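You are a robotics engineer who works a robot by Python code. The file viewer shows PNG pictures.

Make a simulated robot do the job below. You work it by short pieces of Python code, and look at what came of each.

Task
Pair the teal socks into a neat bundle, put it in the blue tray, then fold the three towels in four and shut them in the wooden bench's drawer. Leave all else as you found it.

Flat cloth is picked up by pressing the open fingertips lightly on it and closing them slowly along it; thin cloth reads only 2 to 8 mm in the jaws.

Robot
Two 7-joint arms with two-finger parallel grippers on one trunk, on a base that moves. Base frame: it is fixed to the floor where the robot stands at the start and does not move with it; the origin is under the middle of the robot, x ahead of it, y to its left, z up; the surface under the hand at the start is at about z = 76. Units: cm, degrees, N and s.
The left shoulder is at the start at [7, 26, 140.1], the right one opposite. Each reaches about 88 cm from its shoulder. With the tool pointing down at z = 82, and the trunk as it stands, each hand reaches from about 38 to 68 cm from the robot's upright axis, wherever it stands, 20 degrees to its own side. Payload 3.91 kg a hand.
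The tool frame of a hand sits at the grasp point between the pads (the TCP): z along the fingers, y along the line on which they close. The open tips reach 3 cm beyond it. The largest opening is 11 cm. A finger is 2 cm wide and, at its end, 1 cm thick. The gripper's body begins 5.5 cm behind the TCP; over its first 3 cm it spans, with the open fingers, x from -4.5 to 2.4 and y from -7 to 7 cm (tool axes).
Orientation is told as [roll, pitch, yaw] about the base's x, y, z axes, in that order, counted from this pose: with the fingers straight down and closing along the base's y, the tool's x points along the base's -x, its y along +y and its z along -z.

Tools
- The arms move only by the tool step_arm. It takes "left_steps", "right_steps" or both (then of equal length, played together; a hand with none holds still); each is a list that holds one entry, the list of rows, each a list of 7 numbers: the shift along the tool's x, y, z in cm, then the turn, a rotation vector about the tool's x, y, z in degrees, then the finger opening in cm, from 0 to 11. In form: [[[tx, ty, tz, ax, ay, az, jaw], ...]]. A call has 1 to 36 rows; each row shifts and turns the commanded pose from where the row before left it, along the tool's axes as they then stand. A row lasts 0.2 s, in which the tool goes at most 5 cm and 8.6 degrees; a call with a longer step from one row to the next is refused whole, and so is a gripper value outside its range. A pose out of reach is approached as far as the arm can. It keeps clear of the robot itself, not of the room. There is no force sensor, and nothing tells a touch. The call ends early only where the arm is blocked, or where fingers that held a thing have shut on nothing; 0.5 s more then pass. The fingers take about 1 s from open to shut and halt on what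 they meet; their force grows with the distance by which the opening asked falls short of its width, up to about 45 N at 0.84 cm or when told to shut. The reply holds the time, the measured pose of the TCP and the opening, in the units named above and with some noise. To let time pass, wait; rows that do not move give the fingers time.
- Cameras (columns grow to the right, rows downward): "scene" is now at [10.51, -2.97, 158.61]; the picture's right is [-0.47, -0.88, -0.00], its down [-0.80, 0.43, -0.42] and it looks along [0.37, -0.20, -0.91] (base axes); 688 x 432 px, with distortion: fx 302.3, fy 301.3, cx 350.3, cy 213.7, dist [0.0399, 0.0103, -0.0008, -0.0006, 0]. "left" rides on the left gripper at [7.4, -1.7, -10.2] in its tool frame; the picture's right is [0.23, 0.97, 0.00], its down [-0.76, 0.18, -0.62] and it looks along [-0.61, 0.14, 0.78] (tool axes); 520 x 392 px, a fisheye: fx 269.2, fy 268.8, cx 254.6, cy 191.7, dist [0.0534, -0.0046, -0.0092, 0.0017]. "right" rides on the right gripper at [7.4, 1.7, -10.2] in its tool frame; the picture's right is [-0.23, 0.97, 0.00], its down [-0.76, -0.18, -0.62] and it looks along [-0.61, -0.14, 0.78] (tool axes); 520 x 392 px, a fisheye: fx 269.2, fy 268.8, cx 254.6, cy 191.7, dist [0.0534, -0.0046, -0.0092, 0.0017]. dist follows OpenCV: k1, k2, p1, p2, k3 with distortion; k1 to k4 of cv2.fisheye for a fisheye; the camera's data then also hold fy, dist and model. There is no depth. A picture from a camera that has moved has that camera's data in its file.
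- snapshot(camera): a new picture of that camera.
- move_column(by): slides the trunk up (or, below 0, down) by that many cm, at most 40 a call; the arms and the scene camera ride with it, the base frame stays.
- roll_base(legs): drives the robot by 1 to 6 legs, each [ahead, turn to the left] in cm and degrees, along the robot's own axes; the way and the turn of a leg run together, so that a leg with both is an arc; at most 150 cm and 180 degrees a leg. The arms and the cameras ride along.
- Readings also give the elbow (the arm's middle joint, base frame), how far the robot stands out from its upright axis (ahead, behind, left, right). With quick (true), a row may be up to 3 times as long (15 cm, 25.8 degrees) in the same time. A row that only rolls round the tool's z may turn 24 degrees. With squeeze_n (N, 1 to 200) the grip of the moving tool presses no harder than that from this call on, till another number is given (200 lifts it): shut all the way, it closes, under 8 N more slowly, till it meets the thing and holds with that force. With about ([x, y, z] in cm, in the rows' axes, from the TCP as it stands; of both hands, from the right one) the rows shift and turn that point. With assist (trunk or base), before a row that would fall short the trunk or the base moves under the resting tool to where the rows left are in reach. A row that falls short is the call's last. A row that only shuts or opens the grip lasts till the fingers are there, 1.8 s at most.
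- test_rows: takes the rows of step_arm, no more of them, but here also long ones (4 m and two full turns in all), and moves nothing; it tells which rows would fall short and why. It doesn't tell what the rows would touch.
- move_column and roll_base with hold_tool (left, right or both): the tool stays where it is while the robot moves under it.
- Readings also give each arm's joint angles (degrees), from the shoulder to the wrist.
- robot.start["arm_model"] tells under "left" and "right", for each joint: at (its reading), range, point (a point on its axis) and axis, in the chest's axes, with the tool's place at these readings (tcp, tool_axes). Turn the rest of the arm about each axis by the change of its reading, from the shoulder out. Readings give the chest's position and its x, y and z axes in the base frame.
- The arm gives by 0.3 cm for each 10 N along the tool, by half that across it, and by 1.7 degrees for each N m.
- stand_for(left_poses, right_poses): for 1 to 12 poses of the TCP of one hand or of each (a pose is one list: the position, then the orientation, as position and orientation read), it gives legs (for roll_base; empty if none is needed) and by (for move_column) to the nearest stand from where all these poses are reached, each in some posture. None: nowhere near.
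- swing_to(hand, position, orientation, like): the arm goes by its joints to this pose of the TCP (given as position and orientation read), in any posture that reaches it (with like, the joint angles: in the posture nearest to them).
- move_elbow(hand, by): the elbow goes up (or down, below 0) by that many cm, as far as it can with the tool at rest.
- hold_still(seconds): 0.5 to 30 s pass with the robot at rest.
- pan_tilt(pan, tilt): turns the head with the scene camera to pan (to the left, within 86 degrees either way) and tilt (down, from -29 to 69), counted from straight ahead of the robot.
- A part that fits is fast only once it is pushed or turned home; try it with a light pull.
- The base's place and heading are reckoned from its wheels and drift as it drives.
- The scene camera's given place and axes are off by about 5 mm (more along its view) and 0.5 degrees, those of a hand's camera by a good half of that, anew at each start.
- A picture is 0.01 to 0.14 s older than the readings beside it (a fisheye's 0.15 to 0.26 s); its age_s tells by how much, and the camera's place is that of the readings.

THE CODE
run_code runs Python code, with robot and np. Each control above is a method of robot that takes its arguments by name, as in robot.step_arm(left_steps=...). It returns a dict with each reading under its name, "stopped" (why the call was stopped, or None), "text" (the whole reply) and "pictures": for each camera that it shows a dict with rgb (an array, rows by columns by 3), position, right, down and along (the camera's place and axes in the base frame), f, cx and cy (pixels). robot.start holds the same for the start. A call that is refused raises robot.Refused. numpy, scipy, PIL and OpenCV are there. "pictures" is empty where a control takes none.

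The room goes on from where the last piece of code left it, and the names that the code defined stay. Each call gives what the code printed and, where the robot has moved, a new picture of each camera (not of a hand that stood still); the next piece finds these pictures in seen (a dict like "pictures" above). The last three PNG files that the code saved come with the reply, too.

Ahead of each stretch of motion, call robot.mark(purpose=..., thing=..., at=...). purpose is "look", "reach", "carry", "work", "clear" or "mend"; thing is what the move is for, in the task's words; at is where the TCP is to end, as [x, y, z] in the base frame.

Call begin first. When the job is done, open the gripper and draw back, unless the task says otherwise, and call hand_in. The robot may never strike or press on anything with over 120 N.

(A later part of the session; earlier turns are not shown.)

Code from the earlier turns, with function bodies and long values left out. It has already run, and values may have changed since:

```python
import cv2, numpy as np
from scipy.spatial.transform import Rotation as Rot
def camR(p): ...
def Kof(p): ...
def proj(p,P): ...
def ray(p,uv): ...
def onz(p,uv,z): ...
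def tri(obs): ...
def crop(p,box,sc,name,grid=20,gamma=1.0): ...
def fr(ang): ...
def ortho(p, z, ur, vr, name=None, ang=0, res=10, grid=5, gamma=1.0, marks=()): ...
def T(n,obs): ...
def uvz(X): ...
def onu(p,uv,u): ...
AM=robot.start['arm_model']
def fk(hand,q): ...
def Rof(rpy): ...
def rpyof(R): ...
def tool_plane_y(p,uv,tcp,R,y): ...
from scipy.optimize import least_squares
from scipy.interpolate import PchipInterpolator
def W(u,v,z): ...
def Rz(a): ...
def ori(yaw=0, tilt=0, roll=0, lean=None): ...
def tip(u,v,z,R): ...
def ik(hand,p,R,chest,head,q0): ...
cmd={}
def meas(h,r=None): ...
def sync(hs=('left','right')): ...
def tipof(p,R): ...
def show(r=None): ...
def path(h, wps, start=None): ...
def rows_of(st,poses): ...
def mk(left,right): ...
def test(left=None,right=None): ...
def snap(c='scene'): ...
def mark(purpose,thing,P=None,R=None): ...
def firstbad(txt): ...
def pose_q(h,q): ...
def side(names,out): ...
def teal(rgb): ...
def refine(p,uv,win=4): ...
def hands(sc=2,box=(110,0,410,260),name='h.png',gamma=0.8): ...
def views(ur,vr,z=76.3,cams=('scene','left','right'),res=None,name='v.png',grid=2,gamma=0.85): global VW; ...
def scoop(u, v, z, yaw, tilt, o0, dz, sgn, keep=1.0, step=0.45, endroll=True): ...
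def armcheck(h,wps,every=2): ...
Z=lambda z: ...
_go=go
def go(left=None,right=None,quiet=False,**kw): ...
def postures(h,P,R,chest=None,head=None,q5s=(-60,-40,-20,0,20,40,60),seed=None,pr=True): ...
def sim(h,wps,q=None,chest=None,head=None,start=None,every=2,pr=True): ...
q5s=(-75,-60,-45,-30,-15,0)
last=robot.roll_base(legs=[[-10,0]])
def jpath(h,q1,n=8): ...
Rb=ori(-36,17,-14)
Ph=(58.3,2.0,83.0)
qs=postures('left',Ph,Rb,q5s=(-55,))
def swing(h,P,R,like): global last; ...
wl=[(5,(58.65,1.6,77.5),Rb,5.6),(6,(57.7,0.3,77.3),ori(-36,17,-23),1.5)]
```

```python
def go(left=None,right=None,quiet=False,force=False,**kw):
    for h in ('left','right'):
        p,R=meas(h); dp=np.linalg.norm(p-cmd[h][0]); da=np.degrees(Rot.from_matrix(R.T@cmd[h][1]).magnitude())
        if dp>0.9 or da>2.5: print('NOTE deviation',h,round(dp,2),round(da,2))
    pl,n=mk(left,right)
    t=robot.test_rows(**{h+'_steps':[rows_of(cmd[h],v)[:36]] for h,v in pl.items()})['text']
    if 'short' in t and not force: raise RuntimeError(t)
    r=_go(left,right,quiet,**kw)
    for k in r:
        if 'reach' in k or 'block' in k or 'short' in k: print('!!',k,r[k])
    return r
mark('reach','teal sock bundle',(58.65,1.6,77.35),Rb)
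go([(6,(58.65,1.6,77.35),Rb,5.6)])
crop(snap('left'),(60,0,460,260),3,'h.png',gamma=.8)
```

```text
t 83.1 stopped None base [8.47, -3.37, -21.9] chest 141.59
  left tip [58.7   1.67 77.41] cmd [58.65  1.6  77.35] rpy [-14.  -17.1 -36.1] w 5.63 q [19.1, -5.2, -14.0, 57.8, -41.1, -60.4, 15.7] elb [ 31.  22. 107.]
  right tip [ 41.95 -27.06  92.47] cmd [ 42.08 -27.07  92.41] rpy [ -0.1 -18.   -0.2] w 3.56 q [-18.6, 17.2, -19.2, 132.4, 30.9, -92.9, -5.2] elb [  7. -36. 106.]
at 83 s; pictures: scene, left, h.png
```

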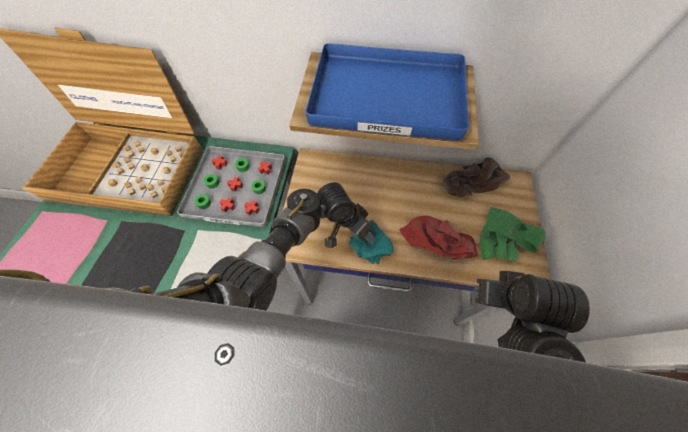

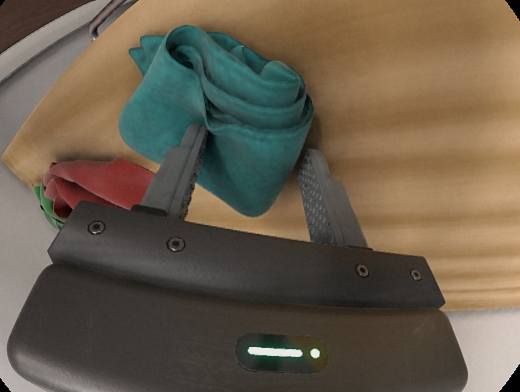

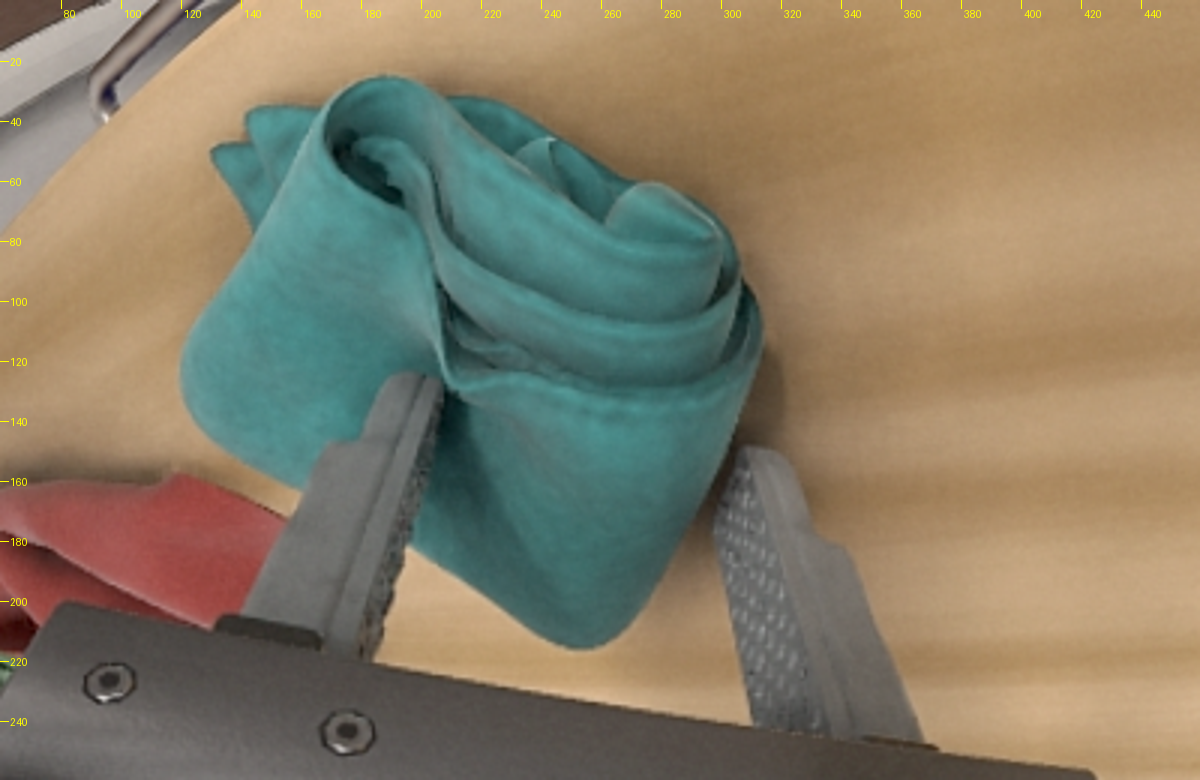

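```python
go([(5,(57.95,0.65,77.3),ori(-36,17,-20),3.0),(3,(57.6,0.15,77.3),ori(-36,17,-23),1.3),(2,None,None,0.0)],squeeze_n=18)
crop(snap('left'),(60,0,460,260),3,'h.png',gamma=.8)
crop(snap('right'),(380,20,520,180),6,'a.png',gamma=.8)
```

```text
t 90.2 stopped None base [8.47, -3.37, -21.9] chest 141.59
  left tip [57.59  0.07 77.56] cmd [57.6   0.15 77.3 ] rpy [-23.4 -17.1 -35.8] w 1.82 q [22.5, -7.2, -5.3, 48.4, -50.5, -58.1, 14.7] elb [ 33.  21. 108.]
  right tip [ 41.89 -27.07  92.48] cmd [ 42.08 -27.07  92.41] rpy [ -0.  -18.   -0.2] w 3.56 q [-18.6, 17.2, -19.2, 132.4, 30.9, -92.9, -5.2] elb [  7. -36. 106.]
at 90 s; pictures: scene, left, h.png, a.png
```

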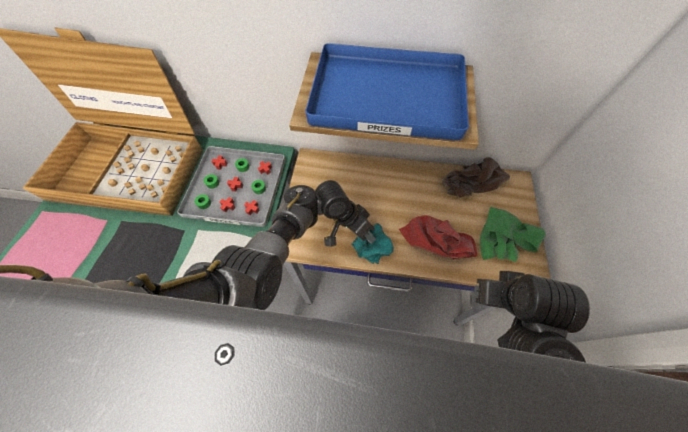

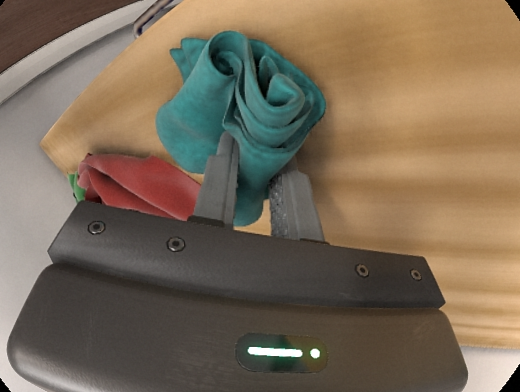

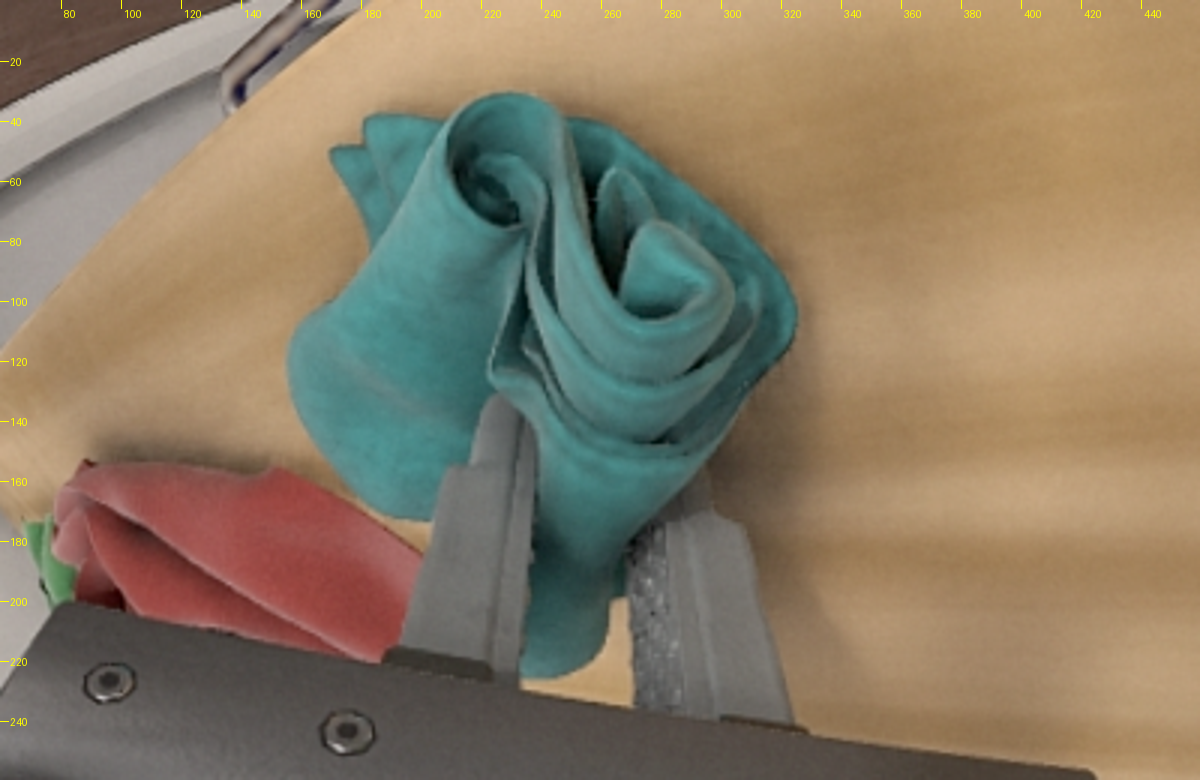

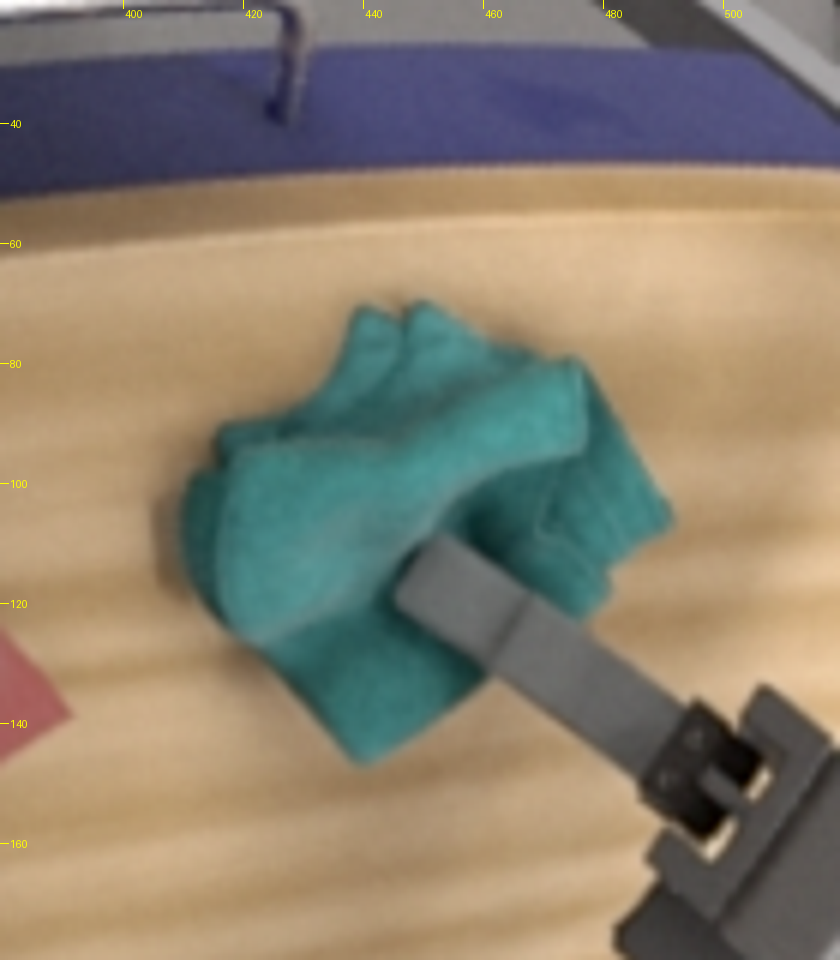

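```python
wl=[(4,(56.8,0.5,84),ori(-28,17,-22),0),(8,(54,3,101),ori(20,18,-30),0),(8,(55,6,121),ori(68,10,-37),0),(4,(63,7,127),ori(85,4,-37),0),(7,(81,7,123.5),ori(90,0,-36),0)]
test(wl); sim('left',wl+[(7,(77.5,7,114),ori(90,0,-35),0)],every=2)
```

```text
left_steps 31 max step 3.5 6.25
left hand would fall short: row 13, 14, 15, 16, 17, 18, 19, 20, 21, 22, 23, 24 (row 13: joint 5, 7 at its end (1 is at the shoulder); short by 2.6 cm and 6.0 degrees; another posture of the arm reaches the last pose; with assist the robot looks for a place from which the rows are in reach)
  2 tip [57.3  0.3 79.7] [ 19.  -8.  -3.  58. -54. -64.  21.] 0.0 elb [ 31.  20. 107.] j5 [53. 17. 99.] j6 [57. 11. 99.]
  4 tip [56.8  0.5 84. ] [ 16. -12.   4.  71. -63. -74.  30.] 0.0 elb [ 29.  18. 107.] j5 [ 52.  17. 102.] j6 [ 55.  11. 104.]
  6 tip [56.1  0.9 87.9] [ 11. -20.  15.  84. -71. -82.  37.] 0.0 elb [ 26.  14. 107.] j5 [ 49.  17. 104.] j6 [ 53.  11. 107.]
  8 tip [55.2  1.5 92.1] [  9. -21.  14.  94. -82. -82.  60.] 0.93 elb [ 24.  13. 107.] j5 [ 47.  18. 107.] j6 [ 50.  11. 110.]
  10 tip [54.3  2.3 96.5] [  4. -21.   9. 106. -82. -83.  75.] 2.07 elb [ 22.  13. 106.] j5 [ 44.  17. 110.] j6 [ 46.  11. 113.]
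  12 tip [ 54.   3. 101.] [ -4. -21.  -9. 122. -11. -93.  29.] 0.02 elb [ 16.  12. 106.] j5 [ 38.  12. 115.] j6 [ 45.  11. 119.]
  14 tip [ 54.1   3.7 106. ] [  0. -15. -17. 129. -14. -99.  53.] 0.0 elb [ 19.  16. 105.] j5 [ 38.  13. 118.] j6 [ 43.  11. 124.]
  16 tip [ 54.2   4.5 111.5] [   7.  -13.  -20.  134.  -19. -109.   75.] 0.0 elb [ 23.  16. 106.] j5 [ 39.  13. 123.] j6 [ 42.  10. 129.]
  18 tip [ 54.6   5.3 116.7] [   9.  -21.  -14.  137.  -34. -113.   90.] 2.22 elb [ 24.  12. 107.] j5 [ 39.  13. 125.] j6 [ 41.  10. 132.]
  20 tip [ 55.   6. 121.] [  12.  -21.  -13.  138.  -38. -113.  103.] 5.46 elb [ 26.  12. 108.] j5 [ 40.  14. 127.] j6 [ 41.  10. 133.]
  22 tip [ 58.    6.6 124.9] [  20.  -21.  -10.  134.  -38. -113.  113.] 7.71 elb [ 31.  12. 110.] j5 [ 44.  14. 129.] j6 [ 45.  10. 136.]
  24 tip [ 63.   7. 127.] [  38.   -1.  -34.  122.   -0. -113.  117.] 7.41 elb [ 41.  24. 114.] j5 [ 49.  12. 132.] j6 [ 51.   8. 139.]
  26 tip [ 68.8   7.  126.6] [  44.   -4.  -30.  110.   -0. -113.  116.] 4.39 elb [ 44.  22. 116.] j5 [ 54.  11. 135.] j6 [ 57.   8. 141.]
  28 tip [ 75.5   7.  125.6] [  50.   -7.  -26.   97.    0. -113.  114.] 0.11 elb [ 47.  20. 120.] j5 [ 59.  10. 137.] j6 [ 63.   7. 143.]
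  30 tip [ 80.3   7.  124.2] [  53.   -8.  -24.   86.    0. -105.  114.] 0.0 elb [ 48.  20. 122.] j5 [ 63.  10. 136.] j6 [ 67.   7. 142.]
  32 tip [ 80.8   7.  122.4] [  52.   -7.  -24.   84.    1. -102.  114.] 0.0 elb [ 47.  20. 121.] j5 [ 63.  10. 135.] j6 [ 68.   7. 140.]
  34 tip [ 79.6   7.  119. ] [  48.   -6.  -26.   87.    1. -101.  115.] 0.0 elb [ 46.  21. 119.] j5 [ 62.  10. 132.] j6 [ 67.   7. 137.]
  36 tip [ 78.2   7.  115.6] [ 44.  -5. -28.  89.   1. -99. 117.] 0.0 elb [ 44.  22. 116.] j5 [ 61.  10. 129.] j6 [ 66.   7. 134.]
  38 tip [ 77.5   7.  114. ] [ 42.  -4. -29.  90.   1. -98. 118.] 0.0 elb [ 43.  22. 115.] j5 [ 60.  11. 127.] j6 [ 65.   7. 132.]
at 90 s; pictures: scene
```

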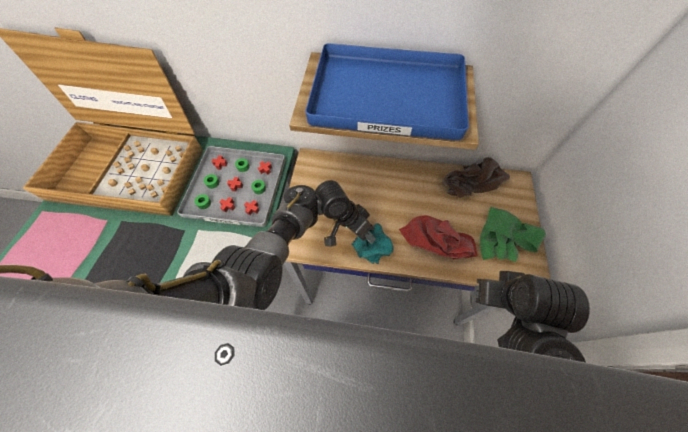

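```python
wl=[(4,(57,1,84),ori(-22,lean=(13,-20)),0),(8,(56,5,98),ori(22,lean=(42,-10)),0),(9,(56,10,118),ori(70,lean=(70,-4)),0),(4,(64,9,124.5),ori(85,lean=(64,-2)),0),(7,(81,6,123),ori(90,lean=(44,0)),0)]
test(wl); sim('left',wl+[(7,(77.5,6,114),ori(90,0,-35),0)],every=2)
```

```text
left_steps 32 max step 3.38 6.07
every row is in reach
  2 tip [57.4  0.4 79.8] [ 15.  -8.  -7.  65. -47. -64.  22.] 0.0 elb [ 29.  20. 106.] j5 [ 51.  16. 100.] j6 [ 55.  10. 100.]
  4 tip [57.  1. 84.] [  9.  -7. -13.  83. -39. -72.  30.] 0.0 elb [ 25.  20. 105.] j5 [ 47.  15. 103.] j6 [ 52.   8. 104.]
  6 tip [56.7  1.7 87.4] [  4.  -5. -17.  95. -30. -72.  36.] 0.0 elb [ 22.  22. 104.] j5 [ 44.  15. 105.] j6 [ 49.   9. 107.]
  8 tip [56.4  2.8 90.8] [  2.   1. -28. 104. -14. -72.  42.] 0.0 elb [ 20.  25. 104.] j5 [ 41.  14. 107.] j6 [ 46.   9. 109.]
  10 tip [56.1  3.9 94.3] [  8.  12. -50. 112.  15. -73.  48.] 0.0 elb [ 23.  32. 105.] j5 [ 38.  14. 109.] j6 [ 43.   9. 111.]
  12 tip [56.  5. 98.] [  43.   22. -102.  116.   51.  -83.   75.] 0.01 elb [ 40.  37. 115.] j5 [ 38.  14. 111.] j6 [ 41.   8. 114.]
  14 tip [ 56.    6.3 102.3] [  75.   14. -140.  124.   50.  -89.  125.] 0.01 elb [ 51.  33. 129.] j5 [ 40.  18. 116.] j6 [ 40.  10. 116.]
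  16 tip [ 56.    7.7 106.9] [  87.   10. -145.  131.   25.  -95.  168.] 0.0 elb [ 53.  31. 137.] j5 [ 42.  18. 121.] j6 [ 38.  11. 119.]
  18 tip [ 56.    9.1 111.7] [  18.   10.  -33.  138.  -82. -100.  170.] 0.23 elb [ 30.  31. 107.] j5 [ 40.  19. 124.] j6 [ 37.  12. 122.]
  20 tip [ 56.    9.9 116.1] [  17.    7.  -30.  142.  -78. -105.  170.] 0.57 elb [ 30.  29. 106.] j5 [ 39.  19. 125.] j6 [ 36.  11. 125.]
  22 tip [ 56.8   9.9 120.1] [  32.   16.  -49.  142.  -49. -112.  170.] 0.74 elb [ 37.  34. 111.] j5 [ 40.  17. 127.] j6 [ 37.  10. 128.]
  24 tip [ 61.5   9.3 123.8] [  34.   11.  -40.  138.  -36. -109.  156.] 0.0 elb [ 39.  31. 112.] j5 [ 43.  17. 130.] j6 [ 42.  10. 133.]
  26 tip [ 66.5   8.6 124.5] [  36.    6.  -34.  128.  -30. -106.  150.] 0.0 elb [ 40.  28. 113.] j5 [ 48.  16. 131.] j6 [ 47.   9. 135.]
  28 tip [ 72.8   7.5 124.2] [  41.    1.  -29.  113.  -28. -102.  143.] 0.0 elb [ 43.  25. 115.] j5 [ 54.  14. 132.] j6 [ 55.   8. 137.]
  30 tip [ 78.5   6.5 123.7] [ 47.  -3. -25.  97. -27. -98. 141.] 0.0 elb [ 46.  23. 118.] j5 [ 60.  13. 134.] j6 [ 62.   7. 138.]
  32 tip [ 81.   6. 123.] [ 51.  -6. -22.  88. -26. -97. 139.] 0.0 elb [ 47.  21. 120.] j5 [ 63.  12. 135.] j6 [ 66.   6. 139.]
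  34 tip [ 80.3   6.  120.8] [ 49.  -7. -21.  87. -26. -98. 138.] 0.0 elb [ 46.  20. 119.] j5 [ 63.  12. 133.] j6 [ 66.   6. 137.]
  36 tip [ 78.9   6.  117.3] [ 45.  -7. -21.  88. -26. -98. 138.] 0.0 elb [ 45.  20. 117.] j5 [ 62.  12. 131.] j6 [ 65.   6. 135.]
  38 tip [ 77.7   6.  114.5] [ 43.  -7. -22.  88. -26. -98. 138.] 0.0 elb [ 44.  21. 116.] j5 [ 61.  12. 128.] j6 [ 65.   6. 132.]
  39 tip [ 77.5   6.  114. ] [ 42.  -7. -21.  88. -26. -98. 138.] 0.0 elb [ 43.  20. 116.] j5 [ 61.  12. 128.] j6 [ 65.   6. 132.]
at 90 s; pictures: scene
```

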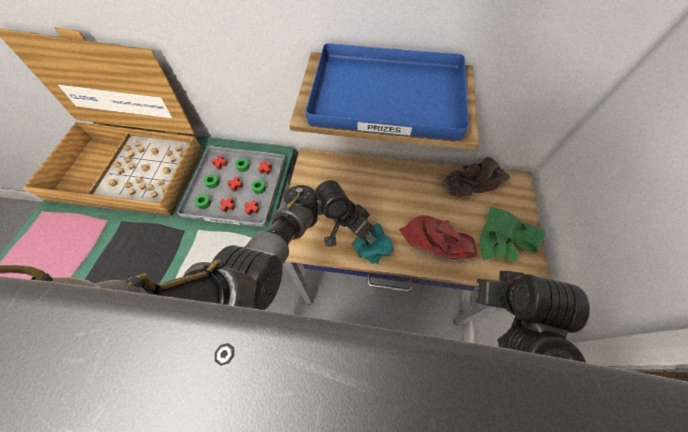

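```python
def mkw(a,b,c,d): return [(4,(57,1,84),ori(-22,lean=(13,-22)),0),(8,(56,4,98),ori(20,lean=(40,a)),0),(9,(56,8,118),ori(60,lean=(68,b)),0),(4,(64,8,124.5),ori(73,lean=(62,c)),0),(7,(81,6,123),ori(82,lean=(44,d)),0)]
res=[]
for a in (-16,-21,-26):
    for b in (-14,-22,-30):
        wl=mkw(a,b,b*0.7,-7); Q,E,_=sim('left',wl,pr=False); res.append((np.abs(np.diff(Q,axis=0)).sum().round(),E.max().round(2),Q[:,1].min().round(),Q[:,5].min().round(),a,b))
for x in sorted(res): print(x)
a,b=sorted([x for x in res if x[1]<0.3] or res)[0][-2:]; wl=mkw(a,b,b*0.7,-7); test(wl); _=sim('left',wl+[(7,(77.5,6,114),ori(82,0,-35),0)],every=3)
```

```text
(np.float64(699.0), np.float64(1.05), np.float64(-21.0), np.float64(-95.0), -21, -30)
(np.float64(722.0), np.float64(1.05), np.float64(-21.0), np.float64(-95.0), -26, -30)
(np.float64(773.0), np.float64(5.33), np.float64(-21.0), np.float64(-99.0), -26, -14)
(np.float64(776.0), np.float64(5.33), np.float64(-21.0), np.float64(-99.0), -21, -14)
(np.float64(795.0), np.float64(1.05), np.float64(-21.0), np.float64(-95.0), -16, -30)
(np.float64(823.0), np.float64(4.67), np.float64(-21.0), np.float64(-100.0), -21, -22)
(np.float64(858.0), np.float64(4.67), np.float64(-21.0), np.float64(-100.0), -26, -22)
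(np.float64(922.0), np.float64(5.33), np.float64(-21.0), np.float64(-99.0), -16, -14)
(np.float64(1061.0), np.float64(4.67), np.float64(-21.0), np.float64(-100.0), -16, -22)
left_steps 32 max step 3.35 5.87
left hand would fall short: row 23, 24, 25, 26 (row 23: the arm would meet the robot's body; short by 3.0 cm and 4.0 degrees; another posture of the arm reaches the last pose; with assist the robot looks for a place from which the rows are in reach)
  3 tip [57.2  0.7 82. ] [ 12.  -9.  -7.  75. -45. -68.  26.] 0.0 elb [ 26.  20. 106.] j5 [ 49.  16. 101.] j6 [ 54.  10. 102.]
  6 tip [56.7  1.6 87.4] [  3. -10.  -8.  93. -39. -71.  34.] 0.0 elb [ 21.  19. 105.] j5 [ 44.  16. 105.] j6 [ 50.  10. 106.]
  9 tip [56.2  2.8 92.5] [ -4.  -9. -11. 107. -27. -70.  39.] 0.0 elb [ 17.  19. 104.] j5 [ 40.  16. 107.] j6 [ 46.  11. 110.]
  12 tip [56.  4. 98.] [ -6.  -3. -27. 118.   8. -69.  37.] 0.0 elb [ 15.  23. 104.] j5 [ 35.  13. 110.] j6 [ 42.  11. 114.]
  15 tip [ 56.    5.6 104.6] [ -8.  -2. -17. 128. -19. -66.  68.] 0.0 elb [ 14.  23. 104.] j5 [ 35.  18. 113.] j6 [ 40.  14. 117.]
  18 tip [ 56.    7.2 111.7] [ -6.   2. -17. 137. -22. -63.  88.] 0.0 elb [ 15.  26. 104.] j5 [ 34.  21. 116.] j6 [ 38.  16. 121.]
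  21 tip [ 56.   8. 118.] [ -6.   0. -22. 142.  -2. -62.  83.] 0.25 elb [ 15.  25. 104.] j5 [ 32.  19. 118.] j6 [ 37.  16. 124.]
  24 tip [ 61.5   8.  123.8] [  9. -21.  -6. 140. -22. -86.  90.] 0.01 elb [ 25.  12. 107.] j5 [ 39.  16. 125.] j6 [ 42.  15. 132.]
  27 tip [ 69.6   7.6 124.4] [ 27. -13.  -8. 124. -29. -94. 112.] 0.0 elb [ 35.  17. 110.] j5 [ 49.  16. 129.] j6 [ 51.  13. 136.]
  30 tip [ 78.5   6.4 123.7] [ 42.  -9. -13. 100. -25. -93. 121.] 0.0 elb [ 43.  19. 116.] j5 [ 59.  14. 132.] j6 [ 62.  10. 138.]
  33 tip [ 80.8   6.  122.2] [ 47.  -9. -14.  89. -24. -95. 123.] 0.0 elb [ 45.  19. 118.] j5 [ 62.  13. 133.] j6 [ 66.   8. 138.]
  36 tip [ 78.9   6.  117.3] [ 43.  -9. -15.  90. -24. -96. 123.] 0.0 elb [ 44.  19. 116.] j5 [ 61.  13. 130.] j6 [ 65.   8. 135.]
  39 tip [ 77.5   6.  114. ] [ 40.  -9. -16.  89. -24. -96. 124.] 0.0 elb [ 42.  19. 115.] j5 [ 61.  13. 128.] j6 [ 65.   8. 132.]
at 90 s; pictures: scene
```

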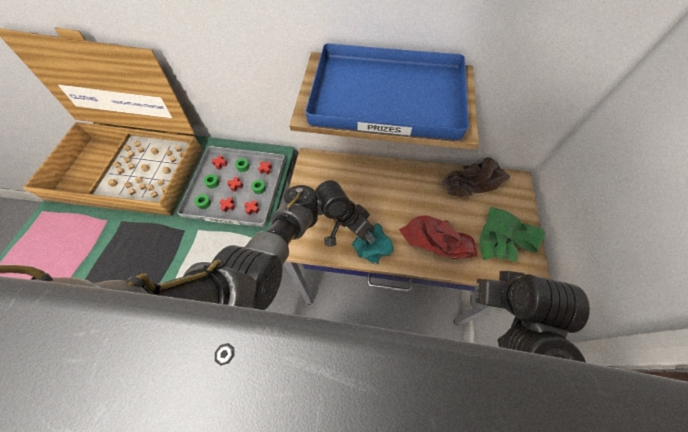

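```python
def ctx(): return np.array(last['chest position']),last['robot x, y, heading'][2]
def softik(h,P,R,q0,q2=6,q5=0,wR=0.25,chest=None,head=None):
    ch,hd=ctx(); ch=ch if chest is None else chest; hd=hd if head is None else head
    Rb=Rz(hd); pc=Rb.T@(W(*P)-ch); Rc=Rb.T@R; rg=np.array(AM[h]['range'])
    def f(q):
        a,b,_,_=fk(h,q); return np.r_[5*(a+3*b[:,2]-pc),wR*np.degrees(Rot.from_matrix(b@Rc.T).as_rotvec()),0.3*(q[1]-q2),0.1*(q[4]-q5),max(0,-100-q[5]),max(0,q[3]-138)]
    return least_squares(f,np.clip(q0,rg[:,0]+3,rg[:,1]-3),bounds=(rg[:,0]+2,rg[:,1]-2)).x
def jposes(h,qw,jaws=None):
    # qw: list of (nrows,q); starts at present joints
    ch,hd=ctx(); Rb=Rz(hd); ts=[0];Q=[np.array(last[h+'_joint angles'],float)]
    for n,q in qw: ts.append(ts[-1]+n);Q.append(q)
    tp=[-1]+ts+[ts[-1]+1]; t=np.arange(0,ts[-1]+1); QQ=PchipInterpolator(tp,np.array([Q[0]]+Q+[Q[-1]]))(t)
    J=np.interp(t,ts,[cmd[h][2]]+(jaws or [cmd[h][2]]*len(qw)))
    out=[]; p0,R0_,_,_=fk(h,Q[0]); dp=cmd[h][0]-(Rb@p0+ch); dR=Rot.from_matrix(cmd[h][1]@(Rb@R0_).T).as_rotvec()
    for i in range(1,len(t)):
        p,R,_,_=fk(h,QQ[i]); k=1-i/(len(t)-1); out.append([Rb@p+ch+k*dp,Rot.from_rotvec(k*dR).as_matrix()@Rb@R,float(J[i])])
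    return out
def simp(h,ps,every=2):
    q=np.array(last[h+'_joint angles']); ch,hd=ctx()
    for i,(p,R,j) in enumerate(ps):
        q,e,pts=ik(h,p,R,ch,hd,q)
        if i%every==every-1 or i==len(ps)-1: print(' ',i+1,'tip',tipof(p,R).round(1),'dir',uvz(R[:,2]),'y',uvz(R[:,1]),q.round(0),round(e,2),'elb',uvz(pts[3]).round(0),'j6',uvz(pts[5]).round(0))
q=np.array(last['left_joint angles']); qw=[]
for n,P,R,q2,q5 in [(4,(57,1,84),ori(-22,lean=(13,-20)),-2,-40),(8,(56,4,98),ori(20,lean=(40,-18)),2,-20),(9,(56,7,118),ori(60,lean=(66,-22)),5,-10),(4,(64,7,125),ori(73,lean=(62,-14)),5,-10),(7,(81,6,123),ori(82,lean=(44,-4)),3,-10)]:
    q=softik('left',P,R,q,q2,q5); qw.append((n,q))
ps=jposes('left',qw); test(ps); simp('left',ps)
```

```text
left_steps 32 max step 3.92 8.85
every row is in reach
  2 tip [58.   1.3 79. ] dir [ 0.09 -0.38 -0.92] y [ 0.56  0.78 -0.27] [ 17.  -7. -10.  63. -44. -65.  21.] 0.0 elb [ 30.  21. 107.] j6 [56. 10. 99.]
  4 tip [57.1  1.  83.8] dir [ 0.24 -0.32 -0.91] y [ 0.4   0.89 -0.21] [  9.  -6. -17.  83. -34. -71.  30.] 0.0 elb [ 25.  21. 105.] j6 [ 52.   8. 104.]
  6 tip [57.1  1.5 87.5] dir [ 0.35 -0.32 -0.88] y [ 0.25  0.94 -0.24] [  5.  -5. -19.  94. -28. -72.  35.] 0.0 elb [ 22.  22. 104.] j6 [ 49.   9. 107.]
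  8 tip [56.8  2.3 91.1] dir [ 0.44 -0.33 -0.83] y [ 0.11  0.94 -0.31] [  1.  -4. -21. 103. -20. -73.  39.] 0.0 elb [ 20.  22. 104.] j6 [ 47.   9. 109.]
  10 tip [56.5  3.2 94.5] dir [ 0.52 -0.33 -0.79] y [-0.03  0.91 -0.4 ] [ -1.  -3. -22. 111. -14. -73.  44.] 0.0 elb [ 18.  23. 104.] j6 [ 45.  10. 112.]
  12 tip [56.1  4.  97.9] dir [ 0.58 -0.34 -0.74] y [-0.14  0.85 -0.51] [ -4.  -3. -22. 118.  -9. -73.  47.] 0.0 elb [ 16.  23. 104.] j6 [ 43.  12. 114.]
  14 tip [ 56.1   4.4 102.3] dir [ 0.67 -0.38 -0.64] y [-0.19  0.75 -0.64] [ -7.  -7. -17. 124. -14. -70.  54.] 0.0 elb [ 14.  21. 104.] j6 [ 41.  13. 116.]
  16 tip [ 56.4   4.9 108. ] dir [ 0.77 -0.42 -0.48] y [-0.17  0.6  -0.78] [ -8.  -5. -15. 131. -20. -63.  68.] 0.0 elb [ 14.  22. 104.] j6 [ 40.  14. 119.]
  18 tip [ 56.4   5.8 113.7] dir [ 0.85 -0.43 -0.31] y [-0.1   0.44 -0.89] [-10.  -5. -15. 136. -19. -56.  75.] 0.0 elb [ 13.  22. 104.] j6 [ 38.  15. 120.]
  20 tip [ 56.2   6.8 117.3] dir [ 0.88 -0.43 -0.19] y [-0.06  0.29 -0.96] [-10.  -4. -15. 139. -17. -51.  81.] 0.0 elb [ 12.  22. 104.] j6 [ 37.  16. 121.]
  22 tip [ 57.1   6.  118.1] dir [ 0.87 -0.44 -0.23] y [-0.16  0.19 -0.97] [ -5.  -2. -17. 139. -17. -58.  93.] 0.0 elb [ 15.  24. 104.] j6 [ 38.  16. 123.]
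  24 tip [ 61.8   5.9 121.8] dir [ 0.84 -0.3  -0.46] y [-0.42  0.19 -0.89] [ 19.   1. -26. 136. -16. -90. 114.] 0.0 elb [ 31.  25. 107.] j6 [ 43.  13. 132.]
  26 tip [ 66.6   6.9 126.9] dir [ 0.87 -0.19 -0.45] y [-0.42  0.17 -0.89] [ 32.   1. -27. 130. -20. -98. 123.] 0.0 elb [ 38.  25. 111.] j6 [ 47.  11. 137.]
  28 tip [ 73.3   6.4 127.1] dir [ 0.85 -0.12 -0.51] y [-0.49  0.16 -0.86] [ 41.   0. -28. 115. -20. -96. 127.] 0.0 elb [ 43.  25. 115.] j6 [ 55.   9. 138.]
  30 tip [ 78.9   6.  124.7] dir [ 0.79 -0.04 -0.61] y [-0.6   0.13 -0.79] [ 47.  -1. -29.  99. -19. -94. 130.] 0.0 elb [ 46.  24. 118.] j6 [ 61.   7. 138.]
  32 tip [ 81.   6. 123.] dir [ 0.75 -0.01 -0.66] y [-0.65  0.11 -0.75] [ 49.  -2. -29.  92. -18. -93. 130.] 0.0 elb [ 46.  23. 119.] j6 [ 64.   6. 137.]
at 90 s; pictures: scene
```

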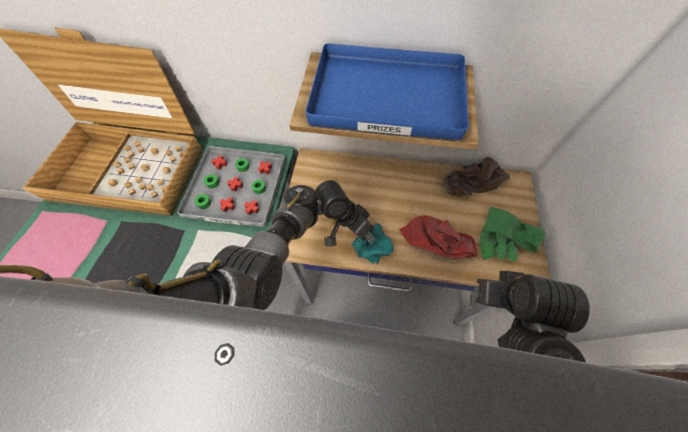

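```python
q=np.array(last['left_joint angles']); qw=[]
for n,P,R,q2,q5 in [(4,(57,1,84),ori(-22,lean=(13,-20)),-2,-40),(8,(56,4,99),ori(20,lean=(40,-18)),2,-20),(9,(56.5,7,120),ori(60,lean=(66,-22)),5,-10),(5,(64,7,127),ori(73,lean=(62,-14)),5,-10),(8,(81,6,123),ori(84,lean=(43,-2)),3,-10)]:
    q=softik('left',P,R,q,q2,q5); qw.append((n,q))
ps=jposes('left',qw); test(ps); print(np.array([tipof(p,R) for p,R,_ in ps])[17:].round(1).tolist())
mark('carry','teal sock bundle',(78,6,114),ori(84,0,-35))
go(ps)
crop(snap('left'),(0,0,520,260),3,'h.png',gamma=.8)
```

```text
left_steps 34 max step 3.23 7.7
every row is in reach
[[56.9, 5.7, 115.4], [56.8, 6.3, 117.7], [56.7, 6.8, 119.3], [56.7, 7.0, 119.8], [57.3, 6.2, 119.9], [58.9, 5.1, 120.5], [60.7, 5.1, 122.0], [62.5, 6.2, 124.4], [64.0, 7.0, 127.0], [66.0, 6.9, 128.6], [68.7, 6.6, 129.1], [71.8, 6.3, 128.7], [74.8, 6.1, 127.7], [77.4, 6.0, 126.2], [79.4, 5.9, 124.7], [80.6, 6.0, 123.5], [81.0, 6.0, 123.0]]
t 97.8 stopped None base [8.47, -3.37, -21.9] chest 141.61
  left tip [ 81.07   6.04 122.99] cmd [ 81.     6.01 122.99] rpy [-47.7  -4.3  87.1] w 1.51 q [50.2, -1.3, -32.7, 91.2, -7.2, -94.4, 124.8] elb [ 47.  23. 119.]
  right tip [ 41.97 -27.07  92.46] cmd [ 42.08 -27.07  92.41] rpy [ -0.  -18.   -0.2] w 3.56 q [-18.6, 17.2, -19.2, 132.3, 30.9, -92.9, -5.2] elb [  7. -36. 106.]
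at 98 s; pictures: scene, left, h.png
```

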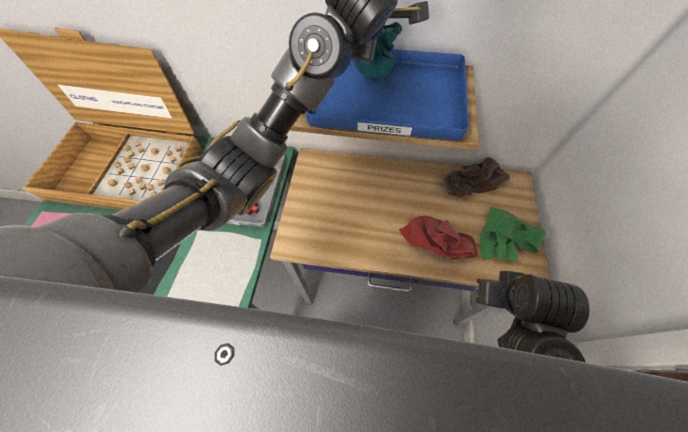

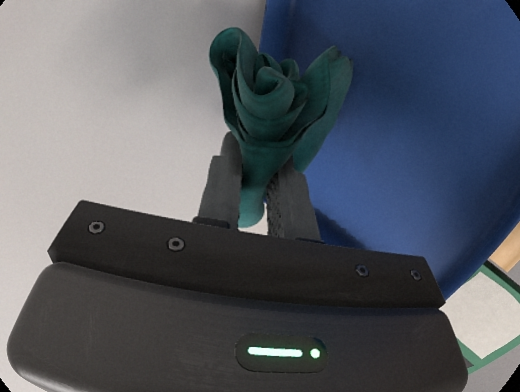

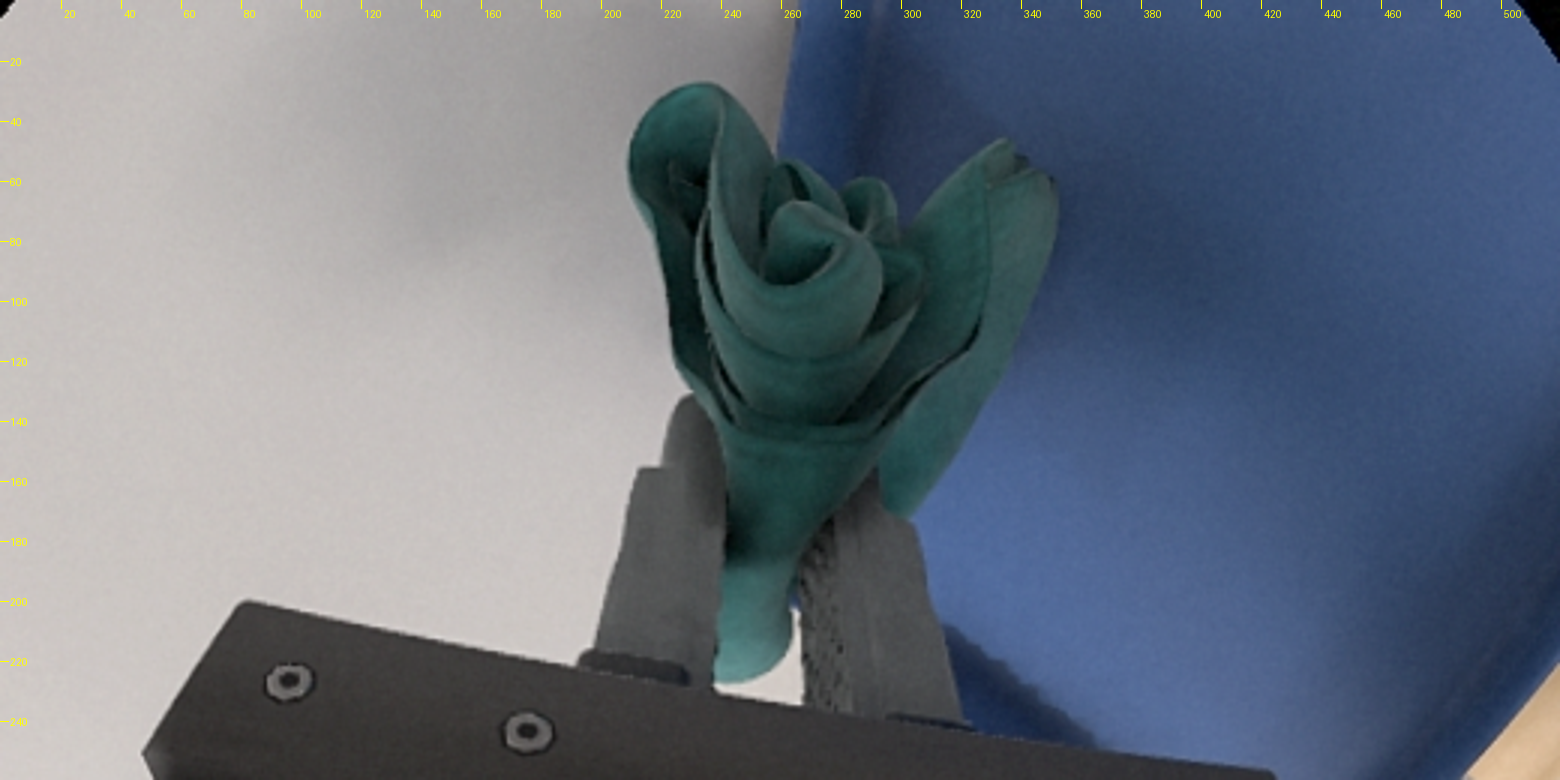

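```python
LT=snap('left')
for u_ in (89.5,90,90.5): print(uvz(onu(LT,[(263,20),(259.5,50),(292,20),(288,50)],u_)).round(1).tolist())
Rt=ori(85,0,-36)
wl=[(3,(81,5.5,119.6),ori(86,2,-44),0),(7,(77.8,5.2,114.3),Rt,0)]
test(wl); _=sim('left',wl,every=3)
go(wl)
crop(snap('left'),(0,0,520,260),3,'h.png',gamma=.7)
crop(snap('scene'),(280,20,500,160),6,'a.png',gamma=.8)
```

```text
[[89.5, -0.2, 115.6], [89.5, 2.4, 115.5], [89.5, -0.6, 112.0], [89.5, 2.4, 111.7]]
[[90.0, -0.2, 115.1], [90.0, 2.5, 115.0], [90.0, -0.5, 111.4], [90.0, 2.5, 111.1]]
[[90.5, -0.2, 114.6], [90.5, 2.6, 114.5], [90.5, -0.5, 110.8], [90.5, 2.6, 110.5]]
left_steps 10 max step 1.39 1.68
every row is in reach
  3 tip [ 81.    5.5 119.6] [ 47.  -4. -29.  88.  -8. -92. 123.] 0.0 elb [ 46.  22. 118.] j5 [ 62.  11. 131.] j6 [ 66.   6. 135.]
  6 tip [ 79.7   5.3 116.6] [ 44.  -5. -27.  88.  -8. -93. 121.] 0.0 elb [ 44.  21. 117.] j5 [ 61.  11. 129.] j6 [ 66.   6. 133.]
  9 tip [ 78.    5.2 114.5] [ 41.  -6. -25.  89.  -8. -95. 120.] 0.0 elb [ 43.  21. 115.] j5 [ 60.  11. 128.] j6 [ 65.   6. 132.]
  10 tip [ 77.8   5.2 114.3] [ 41.  -6. -25.  89.  -9. -96. 120.] 0.0 elb [ 43.  20. 115.] j5 [ 60.  11. 128.] j6 [ 65.   6. 132.]
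t 100.6 stopped None base [8.47, -3.37, -21.9] chest 141.62
  left tip [ 77.91   5.26 114.46] cmd [ 77.8   5.2 114.3] rpy [-36.2   0.   85. ] w 1.54 q [41.4, -6.2, -24.9, 89.4, -7.0, -95.6, 118.4] elb [ 43.  21. 115.]
  right tip [ 41.94 -27.07  92.47] cmd [ 42.08 -27.07  92.41] rpy [ -0.  -18.   -0.2] w 3.56 q [-18.6, 17.2, -19.2, 132.3, 30.9, -92.9, -5.3] elb [  7. -36. 106.]
at 101 s; pictures: scene, left, h.png, a.png
```

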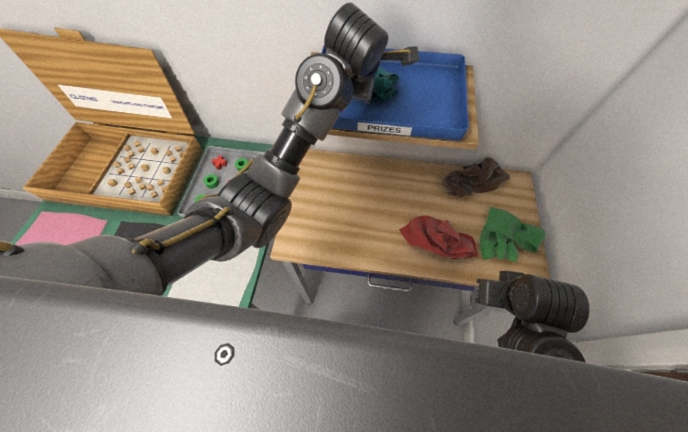

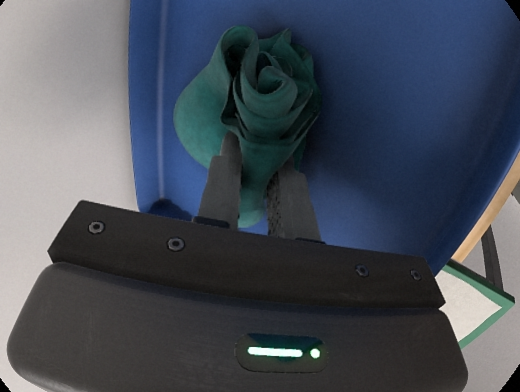

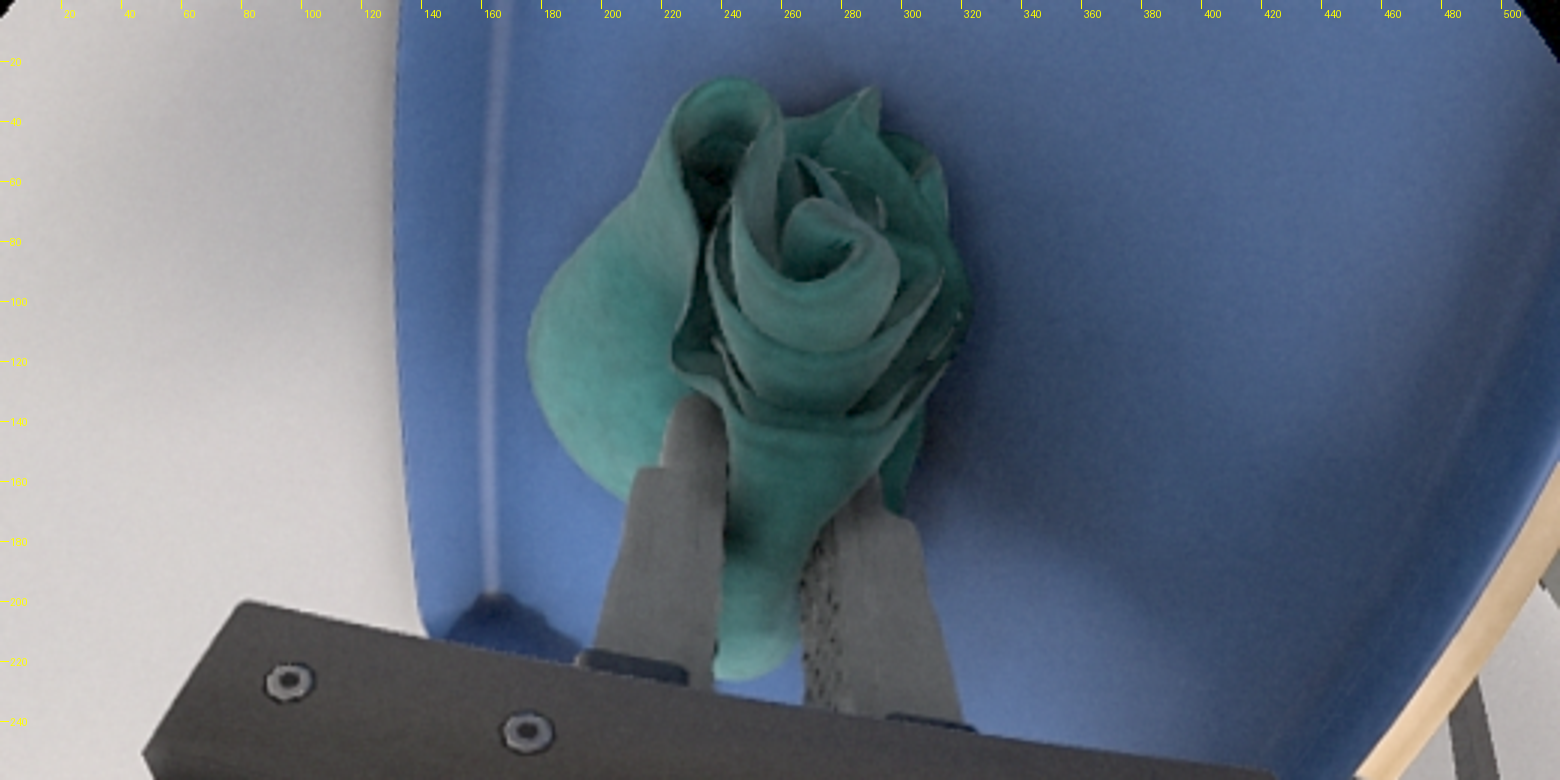

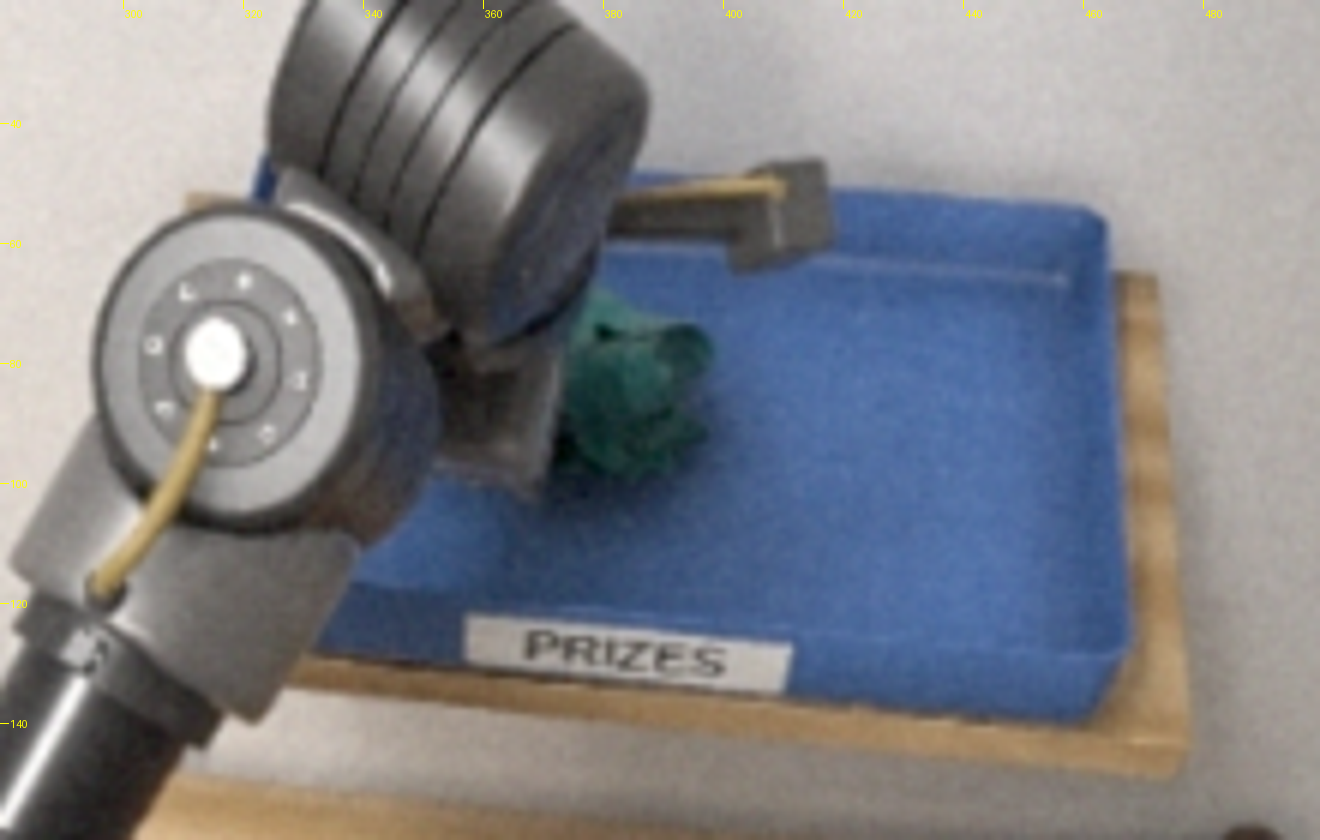

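```python
go([(6,(73.8,5.0,114.5),ori(86,0,-36),0)])
crop(snap('left'),(60,0,420,260),4,'h.png',gamma=.6)
crop(snap('scene'),(280,20,500,160),6,'a.png',gamma=.7)
```

```text
t 104.1 stopped None base [8.47, -3.37, -21.9] chest 141.61
  left tip [ 73.91   5.03 114.59] cmd [ 73.8   5.  114.5] rpy [-36.1   0.3  85.9] w 1.54 q [37.9, -4.9, -28.2, 98.4, -5.8, -101.1, 120.9] elb [ 41.  21. 114.]
  right tip [ 41.95 -27.06  92.47] cmd [ 42.08 -27.07  92.41] rpy [ -0.  -18.   -0.2] w 3.56 q [-18.6, 17.2, -19.2, 132.3, 30.9, -92.9, -5.2] elb [  7. -36. 106.]
at 105 s; pictures: scene, left, h.png, a.png
```

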